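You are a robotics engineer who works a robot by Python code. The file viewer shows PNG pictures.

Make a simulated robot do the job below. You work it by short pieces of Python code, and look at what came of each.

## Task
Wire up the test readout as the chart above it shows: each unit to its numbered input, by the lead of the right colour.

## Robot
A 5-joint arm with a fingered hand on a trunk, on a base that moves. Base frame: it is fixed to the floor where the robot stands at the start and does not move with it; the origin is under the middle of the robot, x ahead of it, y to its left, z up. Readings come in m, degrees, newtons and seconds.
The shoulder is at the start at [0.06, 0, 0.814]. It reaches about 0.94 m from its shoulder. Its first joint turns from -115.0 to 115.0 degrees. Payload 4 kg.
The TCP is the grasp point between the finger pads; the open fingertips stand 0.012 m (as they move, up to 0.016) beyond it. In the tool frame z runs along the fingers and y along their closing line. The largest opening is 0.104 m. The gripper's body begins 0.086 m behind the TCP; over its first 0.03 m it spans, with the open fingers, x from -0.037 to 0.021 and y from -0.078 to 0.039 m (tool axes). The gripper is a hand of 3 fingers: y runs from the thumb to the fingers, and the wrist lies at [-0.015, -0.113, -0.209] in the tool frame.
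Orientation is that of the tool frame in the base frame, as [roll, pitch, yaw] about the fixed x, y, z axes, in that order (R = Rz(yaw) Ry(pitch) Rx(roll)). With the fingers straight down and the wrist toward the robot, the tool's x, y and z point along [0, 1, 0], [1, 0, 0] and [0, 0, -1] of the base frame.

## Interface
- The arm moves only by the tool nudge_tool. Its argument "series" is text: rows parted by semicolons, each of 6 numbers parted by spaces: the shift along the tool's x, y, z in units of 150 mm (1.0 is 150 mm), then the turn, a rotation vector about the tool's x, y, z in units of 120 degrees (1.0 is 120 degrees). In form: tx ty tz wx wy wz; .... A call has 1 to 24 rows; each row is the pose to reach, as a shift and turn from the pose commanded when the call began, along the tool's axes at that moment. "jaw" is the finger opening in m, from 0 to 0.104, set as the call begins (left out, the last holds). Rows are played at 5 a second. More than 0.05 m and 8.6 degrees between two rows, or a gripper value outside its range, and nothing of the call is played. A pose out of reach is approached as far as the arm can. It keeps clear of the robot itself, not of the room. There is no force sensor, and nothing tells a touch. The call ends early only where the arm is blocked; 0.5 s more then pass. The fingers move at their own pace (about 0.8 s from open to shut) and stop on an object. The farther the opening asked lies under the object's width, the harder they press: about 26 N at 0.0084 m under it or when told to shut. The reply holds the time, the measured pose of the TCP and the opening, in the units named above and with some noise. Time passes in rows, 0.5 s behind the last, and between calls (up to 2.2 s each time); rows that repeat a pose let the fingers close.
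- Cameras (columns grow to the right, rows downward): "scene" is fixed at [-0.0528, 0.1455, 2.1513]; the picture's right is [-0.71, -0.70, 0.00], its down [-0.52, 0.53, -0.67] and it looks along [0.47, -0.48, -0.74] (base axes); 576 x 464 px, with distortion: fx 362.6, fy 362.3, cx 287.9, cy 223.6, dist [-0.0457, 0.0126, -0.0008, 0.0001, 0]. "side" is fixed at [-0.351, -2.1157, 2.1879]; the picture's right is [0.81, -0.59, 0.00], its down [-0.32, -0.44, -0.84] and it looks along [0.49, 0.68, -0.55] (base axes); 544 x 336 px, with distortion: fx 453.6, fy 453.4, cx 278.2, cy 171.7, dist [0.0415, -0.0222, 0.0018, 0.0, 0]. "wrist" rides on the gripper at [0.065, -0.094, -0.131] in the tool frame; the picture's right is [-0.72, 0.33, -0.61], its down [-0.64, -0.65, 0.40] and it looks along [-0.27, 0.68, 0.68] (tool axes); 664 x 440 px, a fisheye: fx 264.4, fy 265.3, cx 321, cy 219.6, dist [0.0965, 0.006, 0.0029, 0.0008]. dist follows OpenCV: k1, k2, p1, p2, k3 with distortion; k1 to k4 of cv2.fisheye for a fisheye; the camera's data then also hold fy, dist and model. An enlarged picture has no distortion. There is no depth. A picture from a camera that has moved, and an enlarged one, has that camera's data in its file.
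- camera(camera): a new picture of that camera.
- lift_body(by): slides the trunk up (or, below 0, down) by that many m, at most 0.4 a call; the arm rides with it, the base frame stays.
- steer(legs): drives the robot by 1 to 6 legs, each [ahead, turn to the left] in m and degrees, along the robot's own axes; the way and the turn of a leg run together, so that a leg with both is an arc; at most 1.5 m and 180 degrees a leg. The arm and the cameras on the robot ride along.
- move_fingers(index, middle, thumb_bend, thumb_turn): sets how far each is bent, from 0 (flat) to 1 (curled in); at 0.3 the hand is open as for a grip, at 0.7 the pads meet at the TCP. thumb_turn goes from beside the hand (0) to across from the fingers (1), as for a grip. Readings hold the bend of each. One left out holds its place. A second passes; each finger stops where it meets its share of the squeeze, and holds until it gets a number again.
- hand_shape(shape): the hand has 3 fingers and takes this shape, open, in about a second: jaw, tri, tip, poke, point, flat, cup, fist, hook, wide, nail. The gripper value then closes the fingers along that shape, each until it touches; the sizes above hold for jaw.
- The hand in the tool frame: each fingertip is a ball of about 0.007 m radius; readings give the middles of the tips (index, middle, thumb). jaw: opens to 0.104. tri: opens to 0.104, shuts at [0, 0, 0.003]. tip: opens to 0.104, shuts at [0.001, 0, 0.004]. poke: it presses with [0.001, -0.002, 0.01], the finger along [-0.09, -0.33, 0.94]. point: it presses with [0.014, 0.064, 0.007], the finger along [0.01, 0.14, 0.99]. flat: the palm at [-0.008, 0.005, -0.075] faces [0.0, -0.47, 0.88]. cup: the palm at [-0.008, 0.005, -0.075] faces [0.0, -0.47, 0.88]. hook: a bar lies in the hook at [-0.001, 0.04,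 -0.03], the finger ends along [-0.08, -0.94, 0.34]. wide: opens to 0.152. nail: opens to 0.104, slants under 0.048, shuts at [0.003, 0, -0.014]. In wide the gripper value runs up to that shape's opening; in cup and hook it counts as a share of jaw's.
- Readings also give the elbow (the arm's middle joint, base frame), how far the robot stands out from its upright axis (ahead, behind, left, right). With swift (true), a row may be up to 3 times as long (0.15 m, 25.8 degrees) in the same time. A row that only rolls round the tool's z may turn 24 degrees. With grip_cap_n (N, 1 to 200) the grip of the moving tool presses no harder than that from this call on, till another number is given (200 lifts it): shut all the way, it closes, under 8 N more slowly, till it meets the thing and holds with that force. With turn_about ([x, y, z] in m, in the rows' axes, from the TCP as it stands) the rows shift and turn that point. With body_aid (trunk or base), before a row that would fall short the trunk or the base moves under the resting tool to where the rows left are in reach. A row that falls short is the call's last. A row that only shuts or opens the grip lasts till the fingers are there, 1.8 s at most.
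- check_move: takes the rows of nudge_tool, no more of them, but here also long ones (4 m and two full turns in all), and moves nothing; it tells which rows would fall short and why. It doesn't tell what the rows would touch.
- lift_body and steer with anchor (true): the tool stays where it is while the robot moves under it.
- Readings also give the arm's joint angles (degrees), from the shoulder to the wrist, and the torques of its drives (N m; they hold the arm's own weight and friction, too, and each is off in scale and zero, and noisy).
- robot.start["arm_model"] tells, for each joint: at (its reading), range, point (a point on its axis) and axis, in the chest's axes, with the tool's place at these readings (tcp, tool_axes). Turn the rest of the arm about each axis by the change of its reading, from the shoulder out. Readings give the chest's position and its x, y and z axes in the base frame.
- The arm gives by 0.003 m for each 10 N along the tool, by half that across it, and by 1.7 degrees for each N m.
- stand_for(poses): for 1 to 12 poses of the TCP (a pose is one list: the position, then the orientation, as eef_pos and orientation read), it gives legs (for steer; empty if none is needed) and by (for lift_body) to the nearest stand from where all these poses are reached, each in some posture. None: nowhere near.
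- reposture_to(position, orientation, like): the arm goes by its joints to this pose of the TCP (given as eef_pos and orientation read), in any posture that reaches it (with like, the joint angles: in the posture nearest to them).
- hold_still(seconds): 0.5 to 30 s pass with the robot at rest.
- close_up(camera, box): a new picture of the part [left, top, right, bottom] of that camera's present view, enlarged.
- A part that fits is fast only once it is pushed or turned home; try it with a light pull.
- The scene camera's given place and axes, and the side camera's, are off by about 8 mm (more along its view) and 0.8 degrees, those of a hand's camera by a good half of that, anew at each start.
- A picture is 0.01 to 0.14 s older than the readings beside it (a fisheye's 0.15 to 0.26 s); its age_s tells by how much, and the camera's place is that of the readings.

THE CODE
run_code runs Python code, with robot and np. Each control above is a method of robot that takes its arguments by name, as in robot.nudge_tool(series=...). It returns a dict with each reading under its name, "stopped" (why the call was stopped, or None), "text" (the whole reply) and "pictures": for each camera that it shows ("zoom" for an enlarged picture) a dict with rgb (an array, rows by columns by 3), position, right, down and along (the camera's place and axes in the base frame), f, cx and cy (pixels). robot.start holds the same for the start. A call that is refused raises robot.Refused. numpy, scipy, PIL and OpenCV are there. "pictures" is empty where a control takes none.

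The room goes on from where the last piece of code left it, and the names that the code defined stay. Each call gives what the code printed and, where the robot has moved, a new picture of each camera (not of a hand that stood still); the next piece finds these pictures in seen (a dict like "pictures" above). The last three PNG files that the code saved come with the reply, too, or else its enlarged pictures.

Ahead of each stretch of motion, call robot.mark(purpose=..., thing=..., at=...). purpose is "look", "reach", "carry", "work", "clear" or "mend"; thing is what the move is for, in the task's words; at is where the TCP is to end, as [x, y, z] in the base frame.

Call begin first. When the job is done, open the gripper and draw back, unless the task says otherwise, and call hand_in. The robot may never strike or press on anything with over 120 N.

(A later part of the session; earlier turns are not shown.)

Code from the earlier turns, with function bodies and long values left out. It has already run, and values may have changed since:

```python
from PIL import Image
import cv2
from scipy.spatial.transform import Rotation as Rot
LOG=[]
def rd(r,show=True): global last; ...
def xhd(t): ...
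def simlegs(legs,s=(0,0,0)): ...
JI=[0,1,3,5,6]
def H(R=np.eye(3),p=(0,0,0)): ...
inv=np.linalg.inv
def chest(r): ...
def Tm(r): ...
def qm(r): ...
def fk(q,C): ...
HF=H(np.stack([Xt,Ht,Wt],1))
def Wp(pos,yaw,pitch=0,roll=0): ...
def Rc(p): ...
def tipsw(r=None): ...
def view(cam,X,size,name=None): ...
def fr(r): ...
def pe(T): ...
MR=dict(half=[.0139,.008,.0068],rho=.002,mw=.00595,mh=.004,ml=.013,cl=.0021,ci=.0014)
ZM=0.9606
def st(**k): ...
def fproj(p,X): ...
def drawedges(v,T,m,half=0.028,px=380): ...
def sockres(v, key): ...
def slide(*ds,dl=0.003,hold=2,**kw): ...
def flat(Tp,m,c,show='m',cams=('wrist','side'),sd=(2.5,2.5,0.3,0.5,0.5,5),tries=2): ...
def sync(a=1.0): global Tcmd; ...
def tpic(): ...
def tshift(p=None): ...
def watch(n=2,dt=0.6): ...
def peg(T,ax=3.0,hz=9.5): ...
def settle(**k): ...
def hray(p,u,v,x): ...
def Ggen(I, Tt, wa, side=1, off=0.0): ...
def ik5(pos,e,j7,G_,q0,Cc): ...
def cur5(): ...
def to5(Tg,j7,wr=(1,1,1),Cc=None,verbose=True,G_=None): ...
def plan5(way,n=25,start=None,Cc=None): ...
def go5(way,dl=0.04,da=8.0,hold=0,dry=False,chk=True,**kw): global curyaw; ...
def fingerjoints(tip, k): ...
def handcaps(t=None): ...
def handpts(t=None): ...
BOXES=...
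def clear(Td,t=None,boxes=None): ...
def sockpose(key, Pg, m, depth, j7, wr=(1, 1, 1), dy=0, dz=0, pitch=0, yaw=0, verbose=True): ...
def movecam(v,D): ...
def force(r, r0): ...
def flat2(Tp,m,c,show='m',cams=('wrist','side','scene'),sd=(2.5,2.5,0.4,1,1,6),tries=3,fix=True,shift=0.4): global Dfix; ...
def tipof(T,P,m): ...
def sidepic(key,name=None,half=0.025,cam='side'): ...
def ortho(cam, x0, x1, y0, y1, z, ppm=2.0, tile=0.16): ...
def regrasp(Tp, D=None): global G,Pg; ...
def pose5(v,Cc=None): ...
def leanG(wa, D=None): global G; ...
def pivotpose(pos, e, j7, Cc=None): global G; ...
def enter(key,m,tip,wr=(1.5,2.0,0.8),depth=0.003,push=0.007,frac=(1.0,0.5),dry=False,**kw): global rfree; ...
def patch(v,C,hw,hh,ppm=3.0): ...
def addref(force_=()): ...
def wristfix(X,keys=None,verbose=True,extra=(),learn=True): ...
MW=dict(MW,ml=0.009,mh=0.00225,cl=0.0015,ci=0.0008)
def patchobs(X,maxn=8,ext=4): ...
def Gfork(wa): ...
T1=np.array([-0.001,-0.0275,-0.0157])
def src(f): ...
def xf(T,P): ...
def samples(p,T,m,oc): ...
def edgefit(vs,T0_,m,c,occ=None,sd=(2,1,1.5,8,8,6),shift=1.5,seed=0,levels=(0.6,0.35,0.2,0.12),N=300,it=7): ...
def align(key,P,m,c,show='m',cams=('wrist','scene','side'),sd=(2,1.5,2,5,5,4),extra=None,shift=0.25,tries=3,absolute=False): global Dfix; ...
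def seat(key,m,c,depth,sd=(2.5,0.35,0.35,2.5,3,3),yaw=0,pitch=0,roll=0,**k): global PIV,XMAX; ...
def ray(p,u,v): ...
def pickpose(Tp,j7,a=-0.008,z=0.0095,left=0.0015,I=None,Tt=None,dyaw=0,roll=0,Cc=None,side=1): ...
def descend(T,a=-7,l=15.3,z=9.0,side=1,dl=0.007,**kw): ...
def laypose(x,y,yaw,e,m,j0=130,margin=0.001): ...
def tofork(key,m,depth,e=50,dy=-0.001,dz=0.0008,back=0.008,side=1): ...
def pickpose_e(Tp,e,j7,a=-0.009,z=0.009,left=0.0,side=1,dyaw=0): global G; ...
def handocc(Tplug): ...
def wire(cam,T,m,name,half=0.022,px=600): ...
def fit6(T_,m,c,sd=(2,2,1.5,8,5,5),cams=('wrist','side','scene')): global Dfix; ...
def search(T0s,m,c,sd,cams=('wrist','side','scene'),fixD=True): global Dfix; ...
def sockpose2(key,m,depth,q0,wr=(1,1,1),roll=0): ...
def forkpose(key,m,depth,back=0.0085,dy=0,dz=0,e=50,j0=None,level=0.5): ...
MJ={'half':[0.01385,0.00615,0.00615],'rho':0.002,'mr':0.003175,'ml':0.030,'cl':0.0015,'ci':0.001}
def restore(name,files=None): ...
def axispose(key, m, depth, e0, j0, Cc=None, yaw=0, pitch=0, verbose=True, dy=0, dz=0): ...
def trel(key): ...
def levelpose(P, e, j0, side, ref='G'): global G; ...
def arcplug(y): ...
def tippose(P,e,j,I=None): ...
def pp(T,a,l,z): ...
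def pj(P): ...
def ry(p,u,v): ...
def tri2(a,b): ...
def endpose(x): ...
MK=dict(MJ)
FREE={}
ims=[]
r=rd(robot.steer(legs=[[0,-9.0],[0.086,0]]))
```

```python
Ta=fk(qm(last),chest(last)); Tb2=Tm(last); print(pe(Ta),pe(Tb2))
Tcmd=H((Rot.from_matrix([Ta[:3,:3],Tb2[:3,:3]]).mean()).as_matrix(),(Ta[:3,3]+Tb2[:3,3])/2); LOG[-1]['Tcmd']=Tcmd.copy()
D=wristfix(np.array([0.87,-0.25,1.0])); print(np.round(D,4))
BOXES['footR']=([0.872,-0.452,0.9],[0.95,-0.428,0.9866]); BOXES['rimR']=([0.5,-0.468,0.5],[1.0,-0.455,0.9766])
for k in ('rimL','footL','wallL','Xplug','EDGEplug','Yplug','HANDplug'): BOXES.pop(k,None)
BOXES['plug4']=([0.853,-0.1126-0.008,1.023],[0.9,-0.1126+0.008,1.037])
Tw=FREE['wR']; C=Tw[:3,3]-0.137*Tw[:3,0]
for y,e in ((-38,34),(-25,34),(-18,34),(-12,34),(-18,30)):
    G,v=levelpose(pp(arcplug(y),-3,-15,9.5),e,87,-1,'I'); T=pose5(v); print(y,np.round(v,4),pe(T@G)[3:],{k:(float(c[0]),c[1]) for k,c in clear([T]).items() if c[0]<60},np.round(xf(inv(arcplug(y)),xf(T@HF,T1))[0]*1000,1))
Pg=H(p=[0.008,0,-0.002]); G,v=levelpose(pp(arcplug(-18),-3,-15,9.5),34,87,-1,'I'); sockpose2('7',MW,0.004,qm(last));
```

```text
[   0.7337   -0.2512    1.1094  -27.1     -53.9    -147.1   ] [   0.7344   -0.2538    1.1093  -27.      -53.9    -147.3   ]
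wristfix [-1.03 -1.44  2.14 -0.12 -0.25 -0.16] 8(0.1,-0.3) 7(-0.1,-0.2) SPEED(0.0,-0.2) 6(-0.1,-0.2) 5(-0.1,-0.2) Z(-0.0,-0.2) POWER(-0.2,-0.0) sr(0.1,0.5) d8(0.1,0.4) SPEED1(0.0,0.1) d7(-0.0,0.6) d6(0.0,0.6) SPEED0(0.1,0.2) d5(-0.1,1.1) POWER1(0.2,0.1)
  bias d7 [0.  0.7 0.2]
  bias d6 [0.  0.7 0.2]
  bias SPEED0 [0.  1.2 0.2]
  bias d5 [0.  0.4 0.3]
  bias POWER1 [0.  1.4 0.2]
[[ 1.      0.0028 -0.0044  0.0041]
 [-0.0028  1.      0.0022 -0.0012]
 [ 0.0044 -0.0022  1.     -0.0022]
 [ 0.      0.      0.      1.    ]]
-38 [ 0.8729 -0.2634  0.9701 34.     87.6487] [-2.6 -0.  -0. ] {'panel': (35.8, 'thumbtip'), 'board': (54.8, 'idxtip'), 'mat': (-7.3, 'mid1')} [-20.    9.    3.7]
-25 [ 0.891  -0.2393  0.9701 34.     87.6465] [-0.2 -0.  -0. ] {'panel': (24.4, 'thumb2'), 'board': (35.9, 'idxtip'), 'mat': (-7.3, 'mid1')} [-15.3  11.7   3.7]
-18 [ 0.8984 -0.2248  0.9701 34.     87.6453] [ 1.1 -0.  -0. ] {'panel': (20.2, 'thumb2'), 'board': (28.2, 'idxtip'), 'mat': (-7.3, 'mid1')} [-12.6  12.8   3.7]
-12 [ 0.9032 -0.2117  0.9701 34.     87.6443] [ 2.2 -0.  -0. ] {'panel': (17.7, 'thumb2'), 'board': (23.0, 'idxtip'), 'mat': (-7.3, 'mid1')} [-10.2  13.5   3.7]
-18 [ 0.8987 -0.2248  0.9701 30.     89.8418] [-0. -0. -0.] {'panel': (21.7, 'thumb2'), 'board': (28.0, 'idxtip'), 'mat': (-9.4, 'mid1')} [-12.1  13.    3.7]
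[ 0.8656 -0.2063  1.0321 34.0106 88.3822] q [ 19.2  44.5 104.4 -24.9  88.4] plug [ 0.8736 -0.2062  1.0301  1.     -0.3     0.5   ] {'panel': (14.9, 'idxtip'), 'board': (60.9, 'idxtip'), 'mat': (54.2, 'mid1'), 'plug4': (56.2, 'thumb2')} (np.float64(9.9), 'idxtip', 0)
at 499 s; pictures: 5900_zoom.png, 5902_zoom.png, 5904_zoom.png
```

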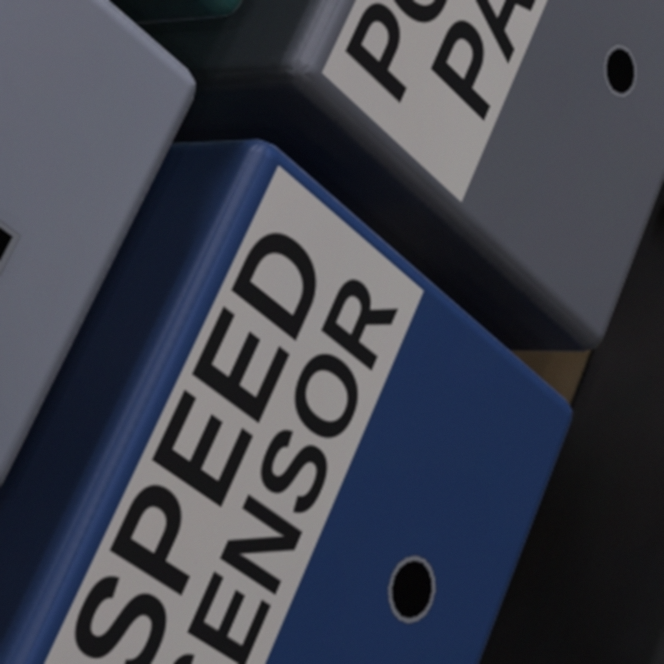

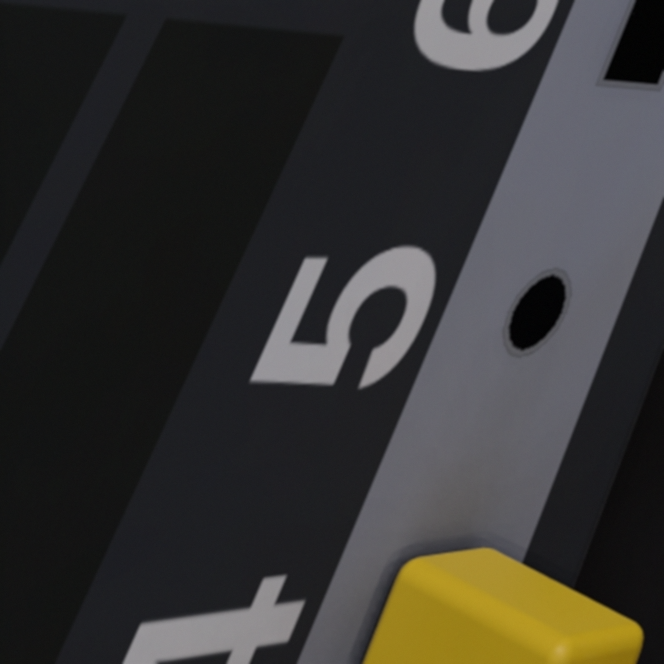

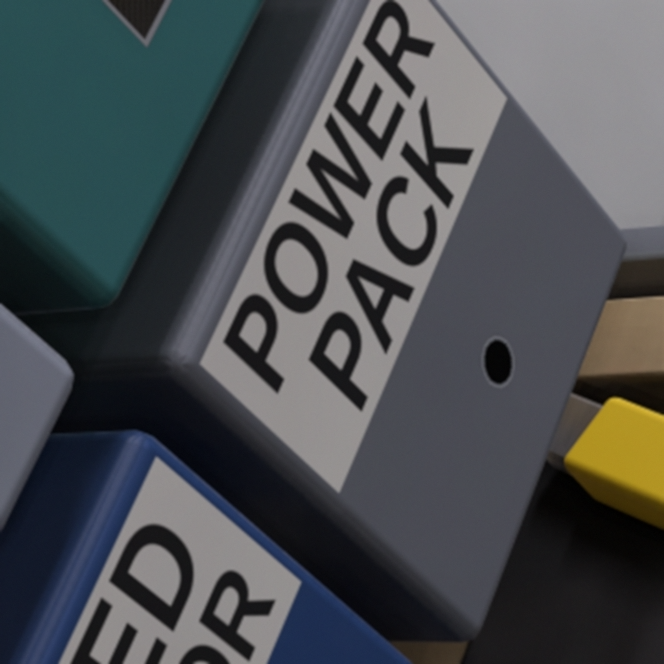

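```python
for y,e in ((-38,44),(-38,48),(-38,52),(-28,48),(-22,48),(-16,48),(-22,52)):
    G,v=levelpose(pp(arcplug(y),-3,-15,9.5),e,80,-1,'I'); T=pose5(v); print(y,np.round(v,4),pe(T@G)[3:],{k:(float(c[0]),c[1]) for k,c in clear([T]).items() if c[0]<60},np.round(xf(inv(arcplug(y)),xf(T@HF,T1))[0]*1000,1))
G,v=levelpose(pp(arcplug(-22),-3,-15,9.5),48,80,-1,'I')
for res in (0,-7,-12):
    Pg=H(p=[0.008,0,-0.002])@Wp([0,0,0],res); sockpose2('7',MW,0.004,qm(last));
hc=handcaps(); T=pose5(v)
for n in hc: print(n,np.round((xf(T@HF,np.array(hc[n][:2]))-[*v[:2],ZM])*1000,1).tolist(),hc[n][2])
for l in LOG:
    if 60<l['joint angles'][6]<135 and l['eef_pos'][2]<0.985 and l.get('shape')=='fingers':
        q=qm(l); print(l['time_s'],round(q[1]+q[2]+q[3]-90),q[4],l['bend'],np.round((tipsw(l)[:,2]-ZM)*1000,1),np.array(l['joint torques'])[JI])
```

```text
-38 [ 0.8718 -0.2634  0.9701 44.     80.9293] [ 1.5 -0.  -0. ] {'panel': (35.3, 'thumbtip'), 'board': (55.2, 'idxtip'), 'mat': (-1.7, 'mid1')} [-21.7   7.7   3.7]
-38 [ 0.8712 -0.2635  0.9701 48.     77.4647] [ 3.9 -0.  -0. ] {'panel': (35.0, 'thumb2'), 'board': (55.4, 'idxtip'), 'mat': (-1.2, 'idxtip')} [-22.6   6.9   3.7]
-38 [ 0.8704 -0.2635  0.9701 52.     73.2853] [ 7. -0. -0.] {'panel': (33.5, 'idx1'), 'board': (55.6, 'idxtip'), 'mat': (-1.5, 'idxtip')} [-23.8   5.8   3.7]
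-28 [ 0.8856 -0.2453  0.9701 48.     77.4625] [ 5.7 -0.  -0. ] {'panel': (23.2, 'thumb2'), 'board': (40.4, 'idxtip'), 'mat': (-1.2, 'idxtip')} [-19.3   9.4   3.7]
-22 [ 0.8927 -0.2333  0.9701 48.     77.4612] [ 6.9 -0.  -0. ] {'panel': (17.9, 'thumb2'), 'board': (33.0, 'idxtip'), 'mat': (-1.2, 'idxtip')} [-17.2  10.7   3.7]
-16 [ 0.8984 -0.2206  0.9701 48.     77.4599] [ 8. -0. -0.] {'panel': (13.4, 'thumb2'), 'board': (26.9, 'idxtip'), 'mat': (-1.2, 'idxtip')} [-15.   11.9   3.7]
-22 [ 0.8919 -0.2334  0.9701 52.     73.2815] [10. -0. -0.] {'panel': (14.0, 'idx1'), 'board': (33.2, 'idxtip'), 'mat': (-1.5, 'idxtip')} [-18.6   9.9   3.7]
[ 0.8656 -0.2078  1.0313 48.2656 83.1978] q [19.4 42.8 96.6 -1.2 83.2] plug [ 0.8737 -0.2072  1.0296  3.6    -1.7     3.4   ] {'panel': (14.9, 'idxtip'), 'board': (60.9, 'idxtip'), 'mat': (58.4, 'mid1'), 'plug4': (58.4, 'thumbtip')} (np.float64(9.9), 'idxtip', 0)
[ 0.8657 -0.207   1.0321 48.0036 78.1205] q [19.4 42.7 96.  -0.8 78.1] plug [ 0.8736 -0.2059  1.0302  0.4    -0.2     0.4   ] {'panel': (13.8, 'idxtip'), 'board': (59.8, 'idxtip'), 'mat': (60.7, 'idxtip'), 'plug4': (57.9, 'thumbtip')} (np.float64(8.8), 'idxtip', 0)
[ 0.8658 -0.2064  1.0327 48.07   74.4936] q [19.4 42.7 95.4 -0.1 74.5] plug [ 0.8736 -0.205   1.0306 -1.9     0.8    -1.8   ] {'panel': (13.0, 'idxtip'), 'board': (59.0, 'idxtip'), 'mat': (61.8, 'idxtip'), 'plug4': (57.6, 'thumbtip')} (np.float64(8.0), 'idxtip', 0)
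thumbtip [[-6.6, 20.6, 9.6], [-19.8, 20.2, 28.0]] 0.008
thumb2 [[-19.8, 20.2, 28.0], [-35.4, 0.2, 49.5]] 0.0088
thumb1 [[-35.4, 0.2, 49.5], [-47.5, -10.8, 64.9]] 0.0125
thumb0 [[-42.7, -6.4, 58.8], [-59.7, -21.9, 80.3]] 0.017
idxtip [[5.3, -17.2, 5.8], [0.7, -34.1, 8.1]] 0.007
idx2 [[0.7, -34.1, 8.1], [-10.7, -54.2, 17.7]] 0.0075
idx1 [[-10.7, -54.2, 17.7], [-39.7, -72.3, 49.4]] 0.0085
midtip [[-45.0, -28.4, 38.4], [-33.2, -23.7, 24.4]] 0.007
mid2 [[-33.2, -23.7, 24.4], [-23.6, -47.3, 9.2]] 0.0075
mid1 [[-23.6, -47.3, 9.2], [-54.1, -70.1, 36.9]] 0.0085
palm [[-55.4, -59.3, 56.6], [-101.8, -18.2, 107.9]] 0.026
cam [[-44.6, 19.4, 165.4], [-84.7, 9.8, 151.4]] 0.014
39.3 87 134.7 [0.74, 1.0, 0.78, 0.7] [17.6 63.8 24.8] [ -0.21 -23.99  -6.93  -0.17   0.04]
40.4 87 134.8 [0.74, 1.0, 0.78, 0.7] [ 8.5 54.8 15.7] [  0.22 -24.14  -7.02  -0.17  -0.03]
41.5 87 134.8 [0.73, 1.0, 0.67, 0.86] [ 8.3 55.9 16.3] [ -0.57 -20.9   -6.23   0.36  -0.04]
42.1 87 134.7 [0.74, 1.0, 0.67, 0.85] [ 8.6 55.7 15.3] [ -0.37 -21.34  -5.86   0.26   0.  ]
43.0 87 134.8 [0.74, 1.0, 0.71, 0.77] [ 9.8 54.4 11.1] [  0.01 -22.67  -6.49  -0.06   0.09]
44.0 88 134.8 [0.74, 1.0, 0.79, 0.72] [ 8.  53.7  9.7] [ -0.31 -23.31  -7.26  -0.08   0.04]
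45.0 87 134.8 [0.74, 1.0, 0.79, 0.75] [ 8.  53.6 11.6] [ -0.43 -23.63  -7.17  -0.08   0.05]
46.3 87 134.8 [0.74, 1.0, 0.71, 0.78] [ 8.1 53.7 12.9] [ -0.43 -23.33  -6.8   -0.06   0.01]
47.8 88 134.8 [0.74, 1.0, 0.75, 0.79] [22.7 68.8 25.7] [ -0.4  -22.96  -7.34  -0.07   0.01]
48.6 88 134.8 [0.75, 1.0, 0.77, 0.75] [25.4 68.6 26.9] [ -0.44 -23.5   -7.11  -0.08   0.04]
50.2 88 131.7 [0.75, 1.0, 0.79, 0.76] [ 9.9 53.2 11. ] [ -0.49 -23.55  -7.06  -0.13   0.06]
51.5 88 131.7 [0.75, 1.0, 0.75, 0.8] [10.  54.6 11. ] [ -0.39 -23.24  -6.46  -0.06   0.04]
52.7 88 131.6 [0.75, 1.0, 0.75, 0.77] [ 9.7 52.4 12.1] [ -0.52 -23.2   -7.31  -0.03   0.06]
53.9 88 131.6 [0.75, 1.0, 0.8, 0.77] [ 9.6 52.3  9.9] [ -0.18 -23.38  -7.19  -0.11   0.03]
54.6 89 129.4 [0.75, 1.0, 0.81, 0.76] [ 9.  52.   9.5] [  0.04 -22.89  -7.43  -0.04   0.02]
55.8 88 129.4 [0.75, 1.0, 0.73, 0.79] [ 9.2 52.5  9.2] [ -0.28 -23.06  -6.4    0.02   0.  ]
56.3 88 129.4 [0.75, 1.0, 0.81, 0.81] [ 8.4 50.4  6.6] [  0.03 -21.49  -6.3    0.21   0.05]
57.2 88 129.4 [0.74, 1.0, 0.7, 0.79] [10.4 56.8 18. ] [ -0.35 -23.58  -7.36  -0.04   0.04]
58.2 88 129.4 [0.75, 1.0, 0.8, 0.78] [13.5 56.8 14.4] [ -0.51 -23.61  -7.15  -0.12   0.04]
59.0 88 129.4 [0.75, 1.0, 0.8, 0.77] [13.5 56.8 14.5] [ -0.41 -23.69  -7.23  -0.1    0.04]
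60.1 88 127.9 [0.75, 1.0, 0.8, 0.77] [ 9.  51.9  9.5] [ -0.28 -24.04  -6.8   -0.14   0.02]
61.3 88 127.9 [0.75, 1.0, 0.73, 0.8] [ 8.2 51.9 10. ] [ -0.26 -23.62  -7.24  -0.01   0.01]
61.8 88 127.9 [0.75, 1.0, 0.74, 0.8] [ 8.3 52.  10.1] [ -0.25 -23.42  -6.84  -0.01   0.06]
62.3 88 127.9 [0.75, 1.0, 0.75, 0.8] [ 8.3 52.  10.1] [ -0.21 -23.13  -6.98  -0.03   0.04]
322.2 59 62.5 [0.75, 1.0, 0.55, 1.0] [28.9 69.5 31.9] [ -0.87 -22.43  -7.45  -0.55   0.04]
323.4 59 62.3 [0.75, 1.0, 0.55, 1.0] [ 9.3 49.9 12.3] [ -0.38 -22.69  -7.27  -0.51   0.06]
324.6 60 62.4 [0.74, 1.0, 0.67, 1.0] [10.6 50.7  8.6] [ -1.02 -21.56  -6.5   -0.65   0.03]
at 499 s; pictures: none, as the robot has not moved
```

```python
G,vend=levelpose(pp(arcplug(-16),-2,-15,9.5),48,80,-1,'I')
_,vs=levelpose(pp(Tw,3,-19,9.5),48,80,-1,'I'); c5=cur5()
way=[vs+[-0.045,0,0.06,-3,3],vs+[-0.004,0,0.018,0,0]]
Td=go5(way,dry=True)
robot.mark(purpose='reach',thing='right plug of the white lead',at=[float(x) for x in pose5(vs)[:3,3]])
go5(way,dl=0.025)
st(index=0.753,thumb_bend=0.33)
Tw2=flat2(Tw,MW,'w',sd=(2,2,0.4,1,1,4))
```

```text
ok True worst mm 0.0 qmin [ 24.  21.  88. -22.  77.] qmax [ 27.  51. 127.  -1.  87.] end [ 0.8692 -0.2706  0.9881  3.3    -0.     -0.    ]
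clear mm {'panel': (np.float64(22.4), 'idxtip', 48), 'board': (np.float64(57.5), 'idxtip', 49), 'mat': (np.float64(16.8), 'idxtip', 49), 'footR': (np.float64(95.7), 'idx1', 49), 'rimR': (np.float64(115.3), 'palm', 49), 'plug4': (np.float64(120.2), 'thumb2', 46)}
clear mm {'panel': (np.float64(22.4), 'idxtip', 48), 'board': (np.float64(57.5), 'idxtip', 49), 'mat': (np.float64(16.8), 'idxtip', 49), 'footR': (np.float64(95.7), 'idx1', 49), 'rimR': (np.float64(115.3), 'palm', 49), 'plug4': (np.float64(120.2), 'thumb2', 46)}
t 500.8 meas-cmd mm [0.3 2.  1.5] deg [ 0.1  -0.08  0.02] q [23.9 51.2 88.3 -1.4 77.6] tau [ -0.74 -21.3   -6.17  -0.85   0.09] chest z 1.214
502.0 [0.75, 1.0, 0.35, 1.0] 0.0376 [[5.2, -1.5, -5.0], [-9.6, 29.1, -51.1], [-9.4, -44.9, -31.2]] None
    [ -0.56 -20.8   -6.39  -0.77   0.02]
wristfix [-1.03 -0.71  0.57 -0.08 -0.25 -0.21] 8(0.1,-0.2) SPEED(0.0,-0.1) 7(-0.0,-0.1) POWER(-0.1,-0.1) Z(0.1,0.1) sr(0.1,0.6) SPEED1(0.1,-0.1) d8(0.1,0.5) d7(-0.2,-0.1)
plug [  0.8834  -0.2684   0.9671 -38.3      0.7     -0.9   ] score 217/426 [array([0.4, 0.2]), array([-0.7, -0. ])] []
 tips in plug frame [[-1.8, -20.9, 22.7], [-42.7, 12.2, 26.3]] above mat [29.5 33.1] true-cmd [-1.1  1.4  2.1]
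at 502 s; pictures: scene, wrist, side, m.png
```

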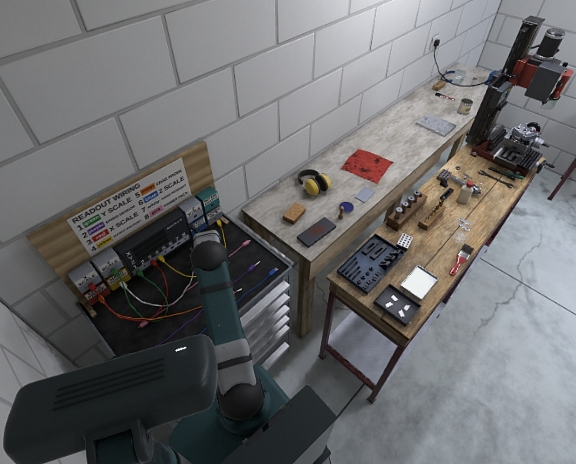

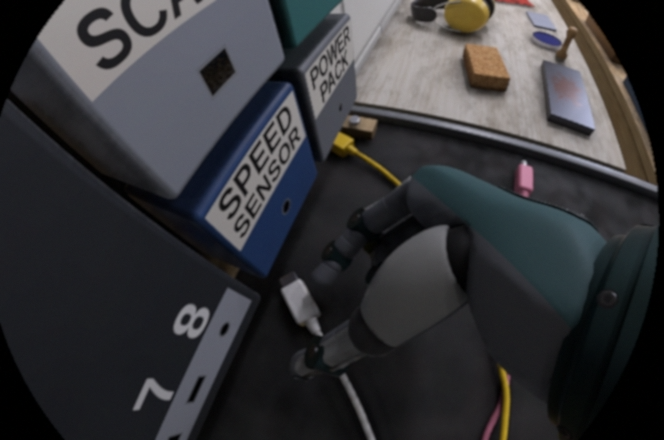

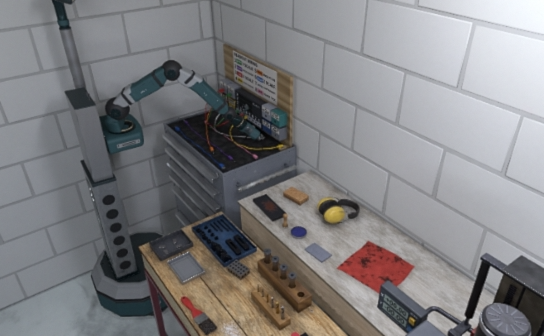

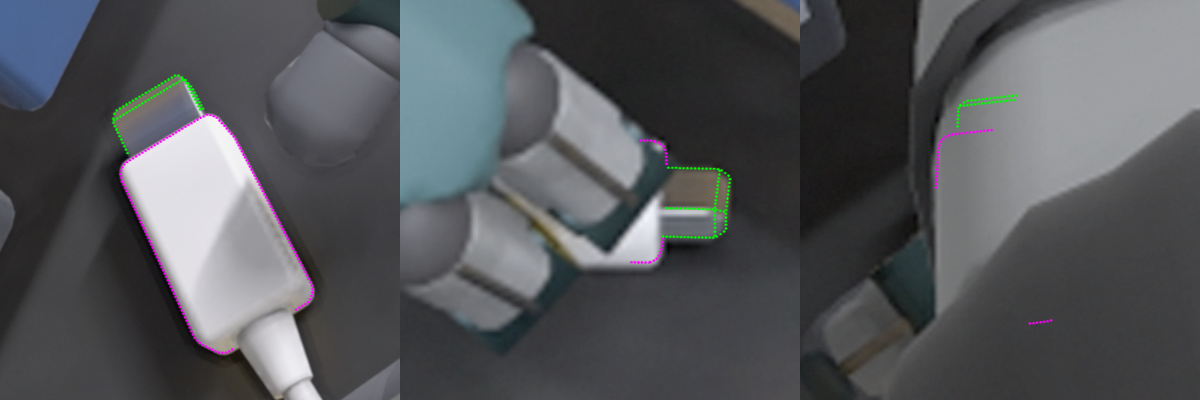

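```python
Tw=Tw2.copy(); C=Tw[:3,3]-0.137*Tw[:3,0]; Ic=xhd(last['fingertips'])[0]
def toff(): return xf(Dfix,tipsw())[0]-xf(Tcmd,np.array(last['fingertips']))[0]
off=toff(); print(off*1000); off[2]=0.0012
c5=cur5(); e_,j_=c5[3:]
way=[tippose(pp(Tw,2.5,-18,18)-off,e_,j_),tippose(pp(Tw,3,-16.8,9.8)-off,e_,j_)]+[tippose(pp(arcplug(y),a,-15,9.5)-off,e_,j_) for y,a in ((-35,2.8),(-30,2),(-25,1),(-20,0),(-16,-1))]
Td=go5(way,dry=True)
robot.mark(purpose='work',thing='turn the white lead right plug toward the sockets',at=[float(x) for x in Td[-1][:3,3]])
go5(way,dl=0.009,hold=1,chk=False); print(force(last,LOG[-2]))
Tw2=flat2(arcplug(-16),MW,'w',sd=(4,3,0.5,1.5,1.5,7),cams=('wrist','side'))
```

```text
[-1.0937  1.3978  2.1638]
ok True worst mm 0.0 qmin [19. 51. 84. -2. 78.] qmax [24. 55. 88. -1. 78.] end [ 0.901  -0.2226  0.969   8.     -0.      0.1   ]
clear mm {'panel': (np.float64(12.2), 'idx1', 174), 'board': (np.float64(27.4), 'idxtip', 174), 'mat': (np.float64(-0.4), 'mid1', 174), 'footR': (np.float64(90.6), 'idx1', 45), 'rimR': (np.float64(108.4), 'palm', 45), 'plug4': (np.float64(68.6), 'thumb2', 174)}
clear mm {'panel': (np.float64(12.2), 'idx1', 174), 'board': (np.float64(27.4), 'idxtip', 174), 'mat': (np.float64(-0.4), 'mid1', 174), 'footR': (np.float64(90.6), 'idx1', 45), 'rimR': (np.float64(108.4), 'palm', 45), 'plug4': (np.float64(68.6), 'thumb2', 174)}
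t 504.3 meas-cmd mm [-0.8 -0.5  1.3] deg [ 0.05  0.06 -0.06] q [19.3 54.8 84.5 -1.2 77.6] tau [ -0.28 -21.58  -6.14  -0.77   0.01] chest z 1.214
[ 1.8 -0.2 -1.6]
wristfix [-0.21 -0.89  0.88  0.02 -0.14 -0.13] 8(0.0,-0.1) 6(-0.1,-0.2) d7(0.1,-0.2) d8(0.1,0.3) d6(-0.1,0.2)
plug [ 0.8998 -0.2223  0.9687 -3.7     0.1    -0.4   ] score 55/226 [] []
 tips in plug frame [[3.8, -15.8, 2.3], [-14.6, 32.7, 7.4]] above mat [10.5 15.3] true-cmd [-1.  -1.4  2.2]
at 504 s; pictures: scene, wrist, side, m.png
```

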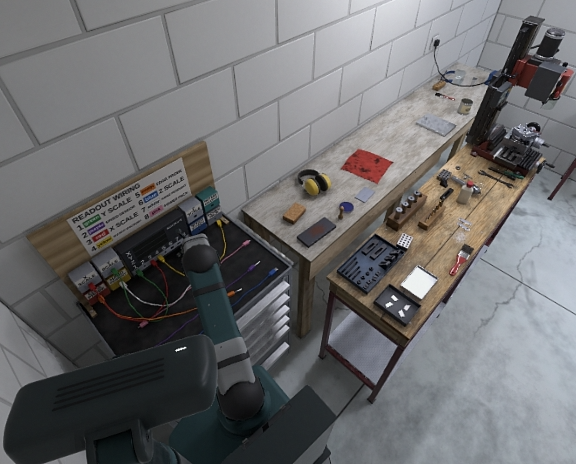

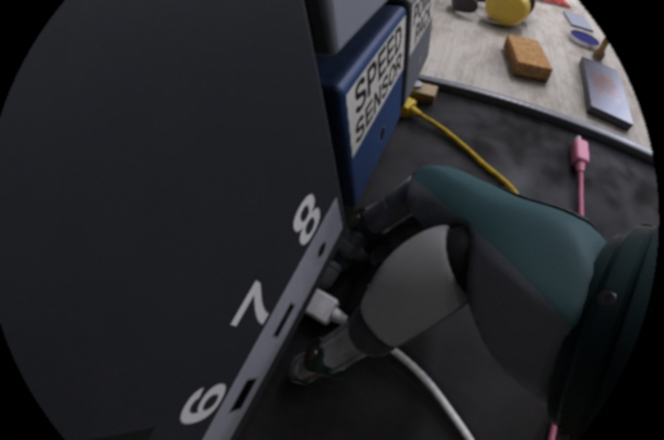

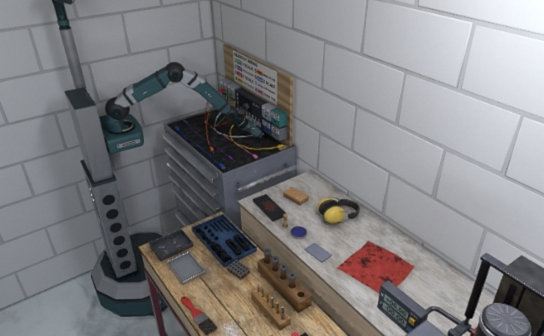

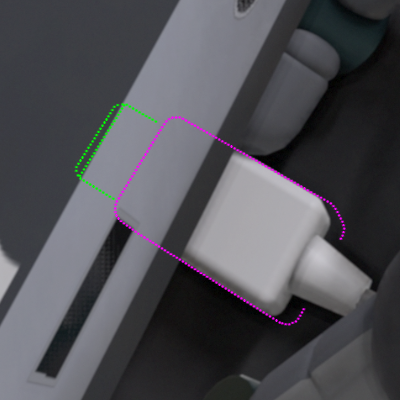

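```python
slide([-0.010,0.0010,-0.0007],dl=0.004,hold=1,grip_cap_n=16)
MWr=dict(MW)
def panelocc(v):
    P=np.array([[0.892,y,z] for y in (-0.44,0.18) for z in (1.0075,1.16)])
    uv=fproj(v,np.array([[0.892,y,1.0075] for y in np.linspace(-0.30,-0.15,2)]+[[0.892,y,1.10] for y in np.linspace(-0.15,-0.30,2)])); m=np.zeros(v['rgb'].shape[:2],np.uint8); cv2.fillPoly(m,[uv.astype(np.int32)],1); return cv2.dilate(m,np.ones((9,9)))>0
def flat3(Tp,m,c,show='m',sd=(3,3,0.3,0.5,0.5,6),tries=4):
    global Dfix
    D=wristfix(Tp[:3,3]); v=view('wrist',Tp[:3,3],0.075); oc=handocc(Tp)(v); v=movecam(v,D); v['R']=Rc(v); v['oc0']=oc|panelocc(v); R=[]
    for s in range(tries):
        T,sc,tot=edgefit([v],Tp,m,c,lambda p:p['oc0'],sd,shift=0.1,seed=s,levels=(1.0,0.5,0.25,0.12)); R.append((sc,T,tot))
    R.sort(key=lambda z:-z[0]); sc,T,tot=R[0]; Dfix=D
    print('plug',pe(T),'score %.0f/%d'%(sc,tot),[(round(z[0]),pe(z[1]).tolist()) for z in R[1:] if np.linalg.norm(z[1]-T)>0.02])
    tw=xf(D,tipsw()); v_=xf(inv(T),tw); print(' tips in plug frame',np.round(v_[[0,2]]*1000,1).tolist(),'above mat',np.round((tw[[0,2],2]-ZM)*1000,1))
    Image.fromarray(drawedges(v,T,m,px=600)).save(show+'.png'); return T
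Tw2=flat3(Wp([0.899,-0.222,ZM+0.0062],-5),MW,'w')
```

```text
t 505.3 meas-cmd mm [-0.5  1.   1. ] deg [ 0.14  0.14 -0.2 ] q [19.5 53.8 86.9 -2.6 77.5] tau [ -0.2  -21.17  -6.25  -0.72   0.03] chest z 1.214
wristfix [ 0.22 -0.98  1.02  0.02 -0.18 -0.07] 8(-0.8,-0.6) 7(-0.0,-0.1) 6(-0.0,-0.1) SPEED(-0.0,-0.1) sr(0.1,0.5) d8(0.1,0.3) d7(0.1,-0.2) d6(-0.1,0.1) SPEED1(0.1,0.0)
plug [ 0.9025 -0.2218  0.9669 -7.4     0.      0.3   ] score 50/79 []
 tips in plug frame [[-7.3, -15.1, 3.3], [-28.8, 32.1, 8.0]] above mat [ 9.6 14.5]
at 505 s; pictures: scene, wrist, side, m.png
```

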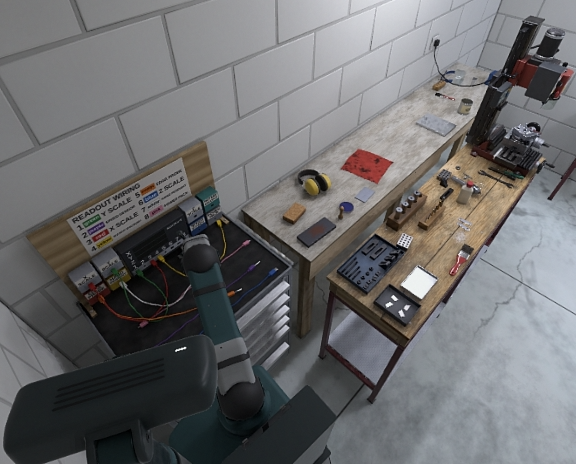

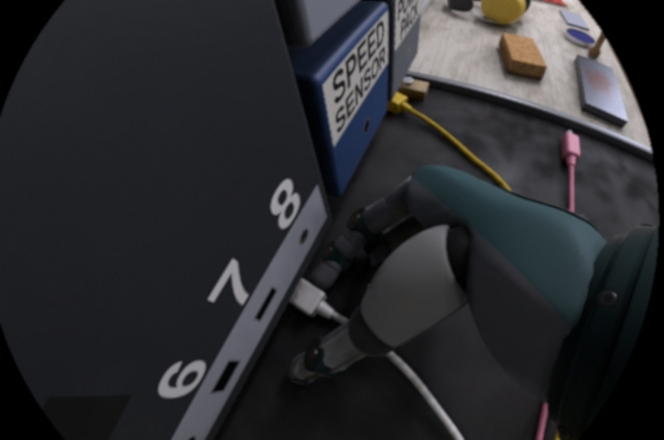

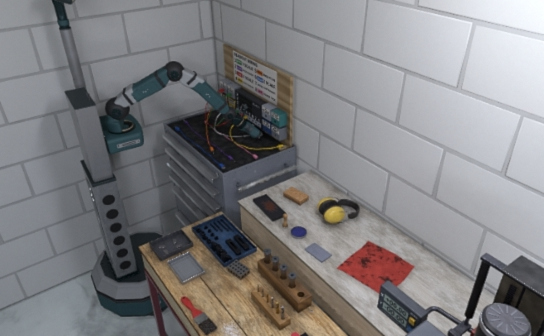

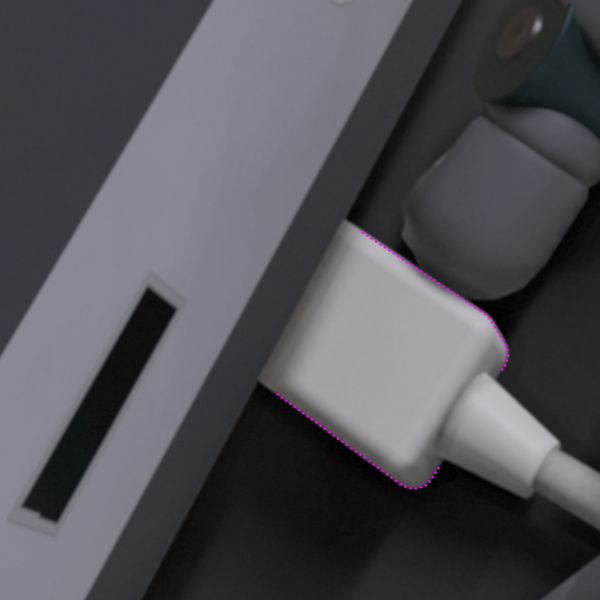

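```python
robot.mark(purpose='reach',thing='pinch the white lead right plug',at=[float(x) for x in Tcmd[:3,3]])
slide([0.003,-0.0003,-0.0003],dl=0.004,hold=0)
st(thumb_bend=0.53)
Tw2=flat3(Tw2,MW,'w')
```

```text
t 505.9 meas-cmd mm [-0.1 -0.1  0.4] deg [ 0.14  0.14 -0.2 ] q [19.5 54.2 86.2 -2.2 77.6] tau [ -0.51 -20.92  -6.35  -0.74   0.05] chest z 1.214
507.2 [0.75, 1.0, 0.58, 1.0] 0.0145 [[4.3, -1.6, -5.2], [-9.6, 29.1, -51.1], [-3.9, -26.9, -16.3]] None
    [ -0.25 -20.93  -6.14  -0.73   0.03]
wristfix [-0.54 -0.71  1.1  -0.08 -0.19 -0.07] 8(0.0,-0.2) 7(-0.1,-0.1) 6(-0.1,-0.1) SPEED(-0.1,-0.1) sr(0.1,0.4) d8(0.1,0.3) d7(0.0,-0.1) d6(-0.0,0.1) SPEED1(0.1,-0.0)
plug [ 0.9029 -0.2228  0.967  -4.     -0.      0.3   ] score 33/57 []
 tips in plug frame [[-6.7, -14.1, 2.3], [-15.0, 13.5, 1.4]] above mat [8.5 7.8]
at 507 s; pictures: scene, wrist, side, m.png
```

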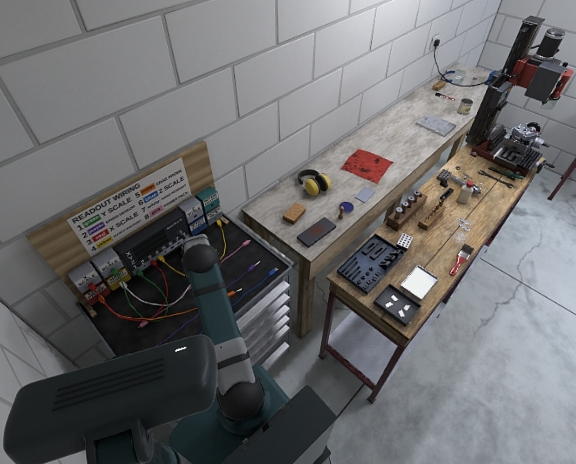

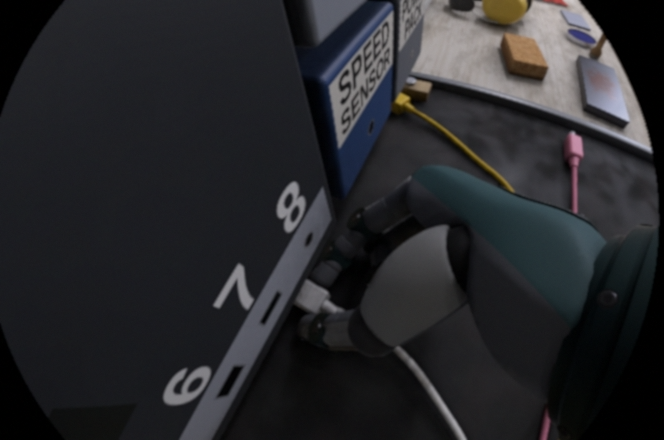

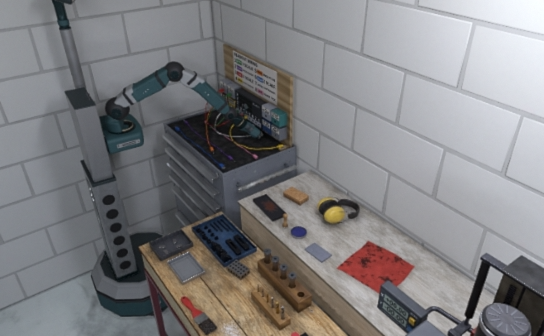

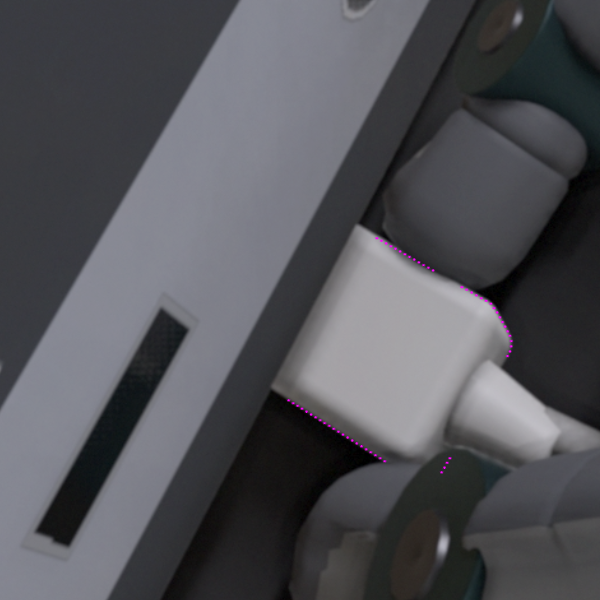

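```python
st(index=0.757,thumb_bend=0.65)
robot.mark(purpose='carry',thing='white lead plug to input 7',at=[0.852,-0.206,1.03])
c5=cur5()
go5([c5+[-0.012,0.001,0.004,0,0],c5+[-0.04,0.008,0.016,0,0]],dl=0.012,chk=False,hold=1); fr(last)
Tg=Tm(last)@G@Wp([0.010,0,-0.002],-9)
Tw3=flat2(Tg,MW,'w',sd=(3,2.5,2.5,4,5,6),cams=('wrist','side'),tries=4)
regrasp(Tw3,Dfix)
```

```text
508.1 [0.75, 1.0, 0.68, 1.0] 0.0123 [[4.4, -0.6, -5.7], [-9.6, 29.1, -51.1], [-1.3, -26.7, -14.5]] None
    [ -0.7  -20.29  -5.98  -0.63   0.  ]
clear mm {'panel': (np.float64(15.8), 'thumb2', 0), 'board': (np.float64(35.7), 'idxtip', 0), 'mat': (np.float64(-1.6), 'thumbtip', 0), 'footR': (np.float64(126.0), 'palm', 0), 'rimR': (np.float64(151.0), 'palm', 0), 'plug4': (np.float64(74.0), 'thumb2', 49)}
t 509.4 meas-cmd mm [-2.  -0.2  2.1] deg [-0.08  0.15  0.01] q [20.3 47.4 97.1 -6.4 77.3] tau [ -0.48 -19.17  -6.2   -0.69   0.04] chest z 1.214
509.4 [0.75, 1.0, 0.68, 1.0] 0.0122 [[4.4, -0.6, -5.7], [-9.6, 29.1, -51.1], [-1.3, -26.7, -14.5]] None
wristfix [ 3.37 -2.04 -0.06  0.03 -0.17 -0.04] 7(-0.1,-0.0) 8(0.0,-0.1) 6(-0.0,-0.2) SPEED(0.0,-0.0) POWER(-0.2,0.0) d7(0.1,-0.0) d8(0.1,0.5) d6(-0.0,0.0) SPEED1(0.1,0.2) SPEED0(0.2,-0.3)
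plug [  0.8676  -0.2176   0.9837 -10.4      0.8     -1.5   ] score 181/356 [array([-1.4,  0.7])] []
 tips in plug frame [[-8.6, -15.2, 1.8], [-16.1, 11.9, 1.3]] above mat [25.4 24.4] true-cmd [ 1.4 -2.2  2. ]
w in plug frame [ 0.657 -0.152 -0.738] pinch a,u [-12.3   1.6]
at 509 s; pictures: scene, wrist, side, m.png
```

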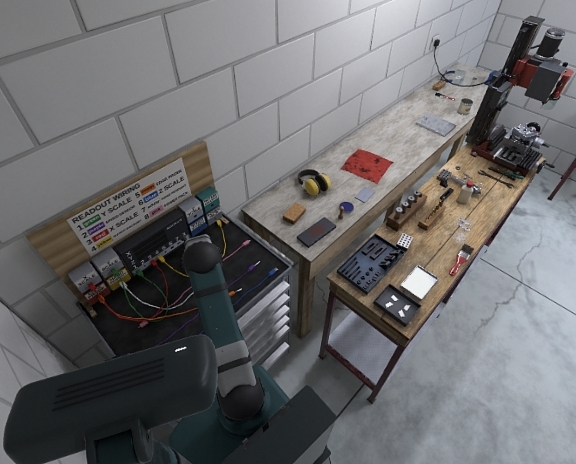

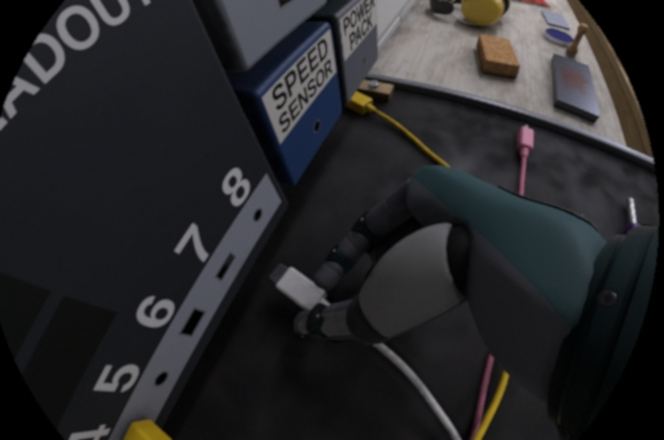

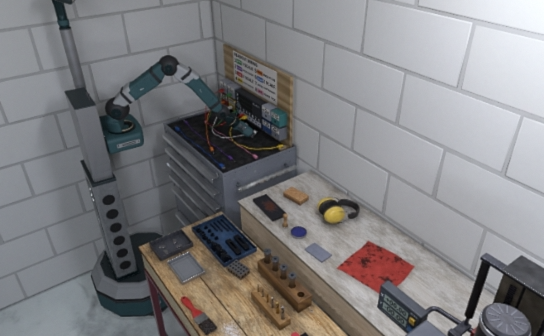

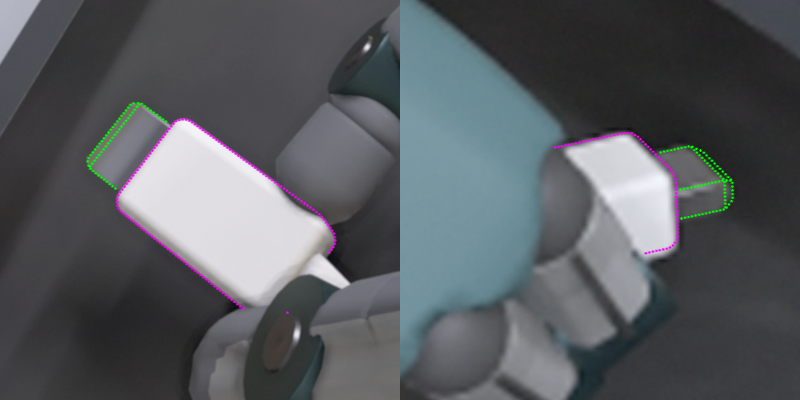

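```python
vv,T=sockpose2('7',MW,-0.006,qm(last),wr=(1.5,2,0.8))
off=toff(); vv[:3]-=off*[0.5,0.7,0.8]; c5=cur5()
way=[(c5+vv)/2+[-0.008,0,0,0,0],vv+[-0.004,0,0,0,0],vv]
go5(way,dl=0.012,hold=2); fr(last)
Tp,tip,Pg=align('7',Pg,MW,'w',cams=('wrist','side'),tries=4)
```

```text
[ 0.8517 -0.2004  1.032  47.2881 76.2563] q [19.4 41.  99.8 -3.5 76.3] plug [ 0.8639 -0.2023  1.0304 -8.6     0.3    -2.4   ] {'panel': (31.8, 'idxtip'), 'board': (77.8, 'idxtip'), 'mat': (62.7, 'thumbtip'), 'plug4': (59.5, 'thumbtip')} (np.float64(16.8), 'idxtip', 0)
clear mm {'panel': (np.float64(32.5), 'idxtip', 74), 'board': (np.float64(75.9), 'idxtip', 0), 'mat': (np.float64(14.4), 'thumbtip', 0), 'footR': (np.float64(148.8), 'idx1', 0), 'rimR': (np.float64(163.6), 'palm', 0), 'plug4': (np.float64(58.0), 'thumbtip', 74)}
t 511.2 meas-cmd mm [-1.2  0.1  2.1] deg [-0.11 -0.07 -0.1 ] q [ 19.3  40.8 100.3  -3.9  76.3] tau [ -0.54 -18.22  -6.07  -0.9    0.06] chest z 1.214
511.2 [0.75, 1.0, 0.68, 1.0] 0.0122 [[4.4, -0.6, -5.7], [-9.6, 29.1, -51.1], [-1.3, -26.7, -14.5]] None
wristfix [-0.12  0.16  0.42  0.18 -0.08  0.03] 7(-0.1,-0.1) 6(0.2,-0.3) 8(0.0,-0.2) 5(-0.5,0.1) SPEED(0.0,-0.1) Z(-0.1,0.6) POWER(0.1,-0.3) d7(0.1,-0.1) d6(0.1,-0.2) d8(0.0,0.5) sr(-0.1,0.6) d5(0.1,-0.3) SPEED1(0.0,0.2) d4(-0.0,0.5) d3(-0.0,0.6)
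  bias d4 [0.  0.6 0.3]
tip-socket mm [-6.8  0.3  0.3] ypr [-8.3  0.2  0. ] score 134/344 in G [ 0.0137 -0.0014 -0.0023  0.3    -0.      2.3   ] others []
at 511 s; pictures: scene, wrist, side, m.png
```

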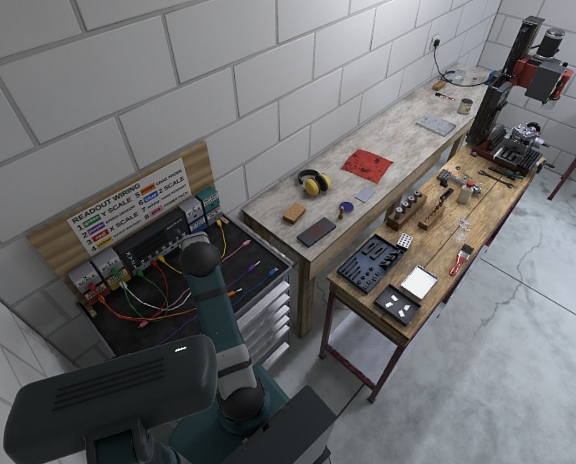

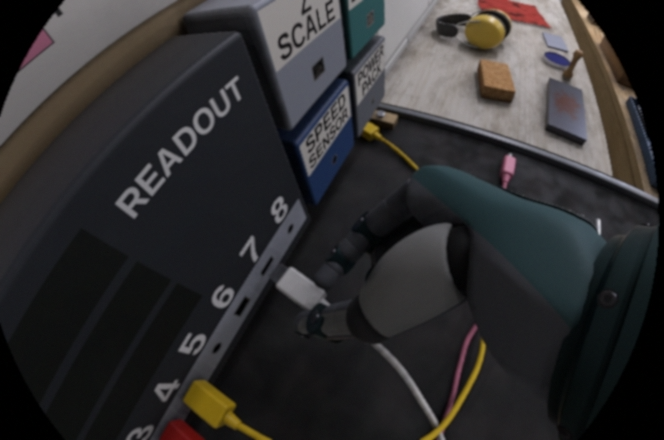

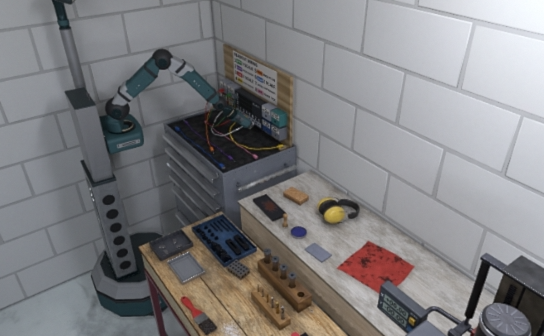

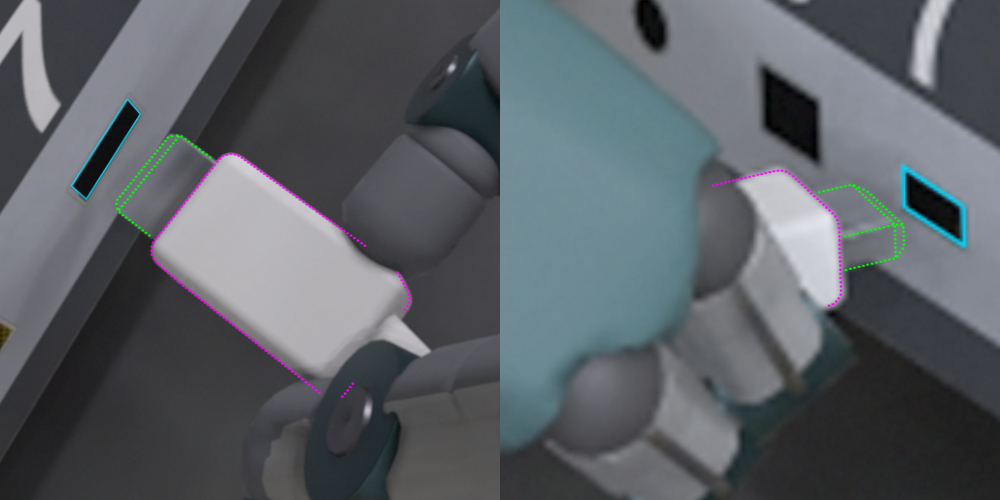

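```python
robot.mark(purpose='work',thing='push white lead plug into input 7',at=[float(x) for x in Tcmd[:3,3]+[0.018,-0.005,0]])
rfree=last
slide([0.0055,-0.0003,-0.0003],[0.004,-0.0004,0],[0.002,-0.0025,0],[0.002,-0.002,0],dl=0.0028,hold=1); fr(last); print('F',force(last,rfree))
Tp,tip,Pg2=seat('7',MW,'w',0.005,yaw=-3,cams=('wrist','side')); trel('7')
```

```text
t 513.0 meas-cmd mm [-3.6  0.7  1. ] deg [-0.11 -0.07  0.  ] q [19.2 42.4 97.3 -2.4 76.3] tau [ -1.44 -20.37  -8.99  -1.87   0.28] chest z 1.2145
513.0 [0.75, 1.0, 0.69, 1.0] 0.0131 [[3.8, -1.2, -6.7], [-9.6, 29.1, -51.1], [-4.2, -27.4, -14.1]] None
F [-4.5  0.2 -2.2]
wristfix [-0.13 -0.69  0.92 -0.01 -0.01 -0.09] 6(0.4,-0.7) 8(0.1,-0.2) 5(-0.3,0.1) SPEED(-0.1,-0.0) Z(-0.1,0.3) POWER(-0.0,-0.2) d7(0.1,-0.2) d6(0.1,-0.1) d8(0.1,0.5) sr(-0.0,0.6) d5(-0.0,-0.1) SPEED1(0.0,0.1) d4(-0.1,0.1) SPEED0(0.1,-0.1)
tip-socket mm [ 2.4 -0.3  0.1] ypr [-3.3 -2.5 -0.7] score 105/232 in G [ 0.0113  0.0011 -0.0026  5.2    -2.9     1.8   ] others []
 tips in plug frame [[-9.8, -14.5, 4.0], [-52.3, -33.0, 34.3], [-15.8, 13.0, 0.5]] (np.float64(23.5), 'idxtip', 0)
tips rel. socket [[-31.2, -12.8, 2.9], [-76.0, -28.4, 31.5], [-35.5, 14.9, -1.2]]
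at 513 s; pictures: scene, wrist, side, m.png
```

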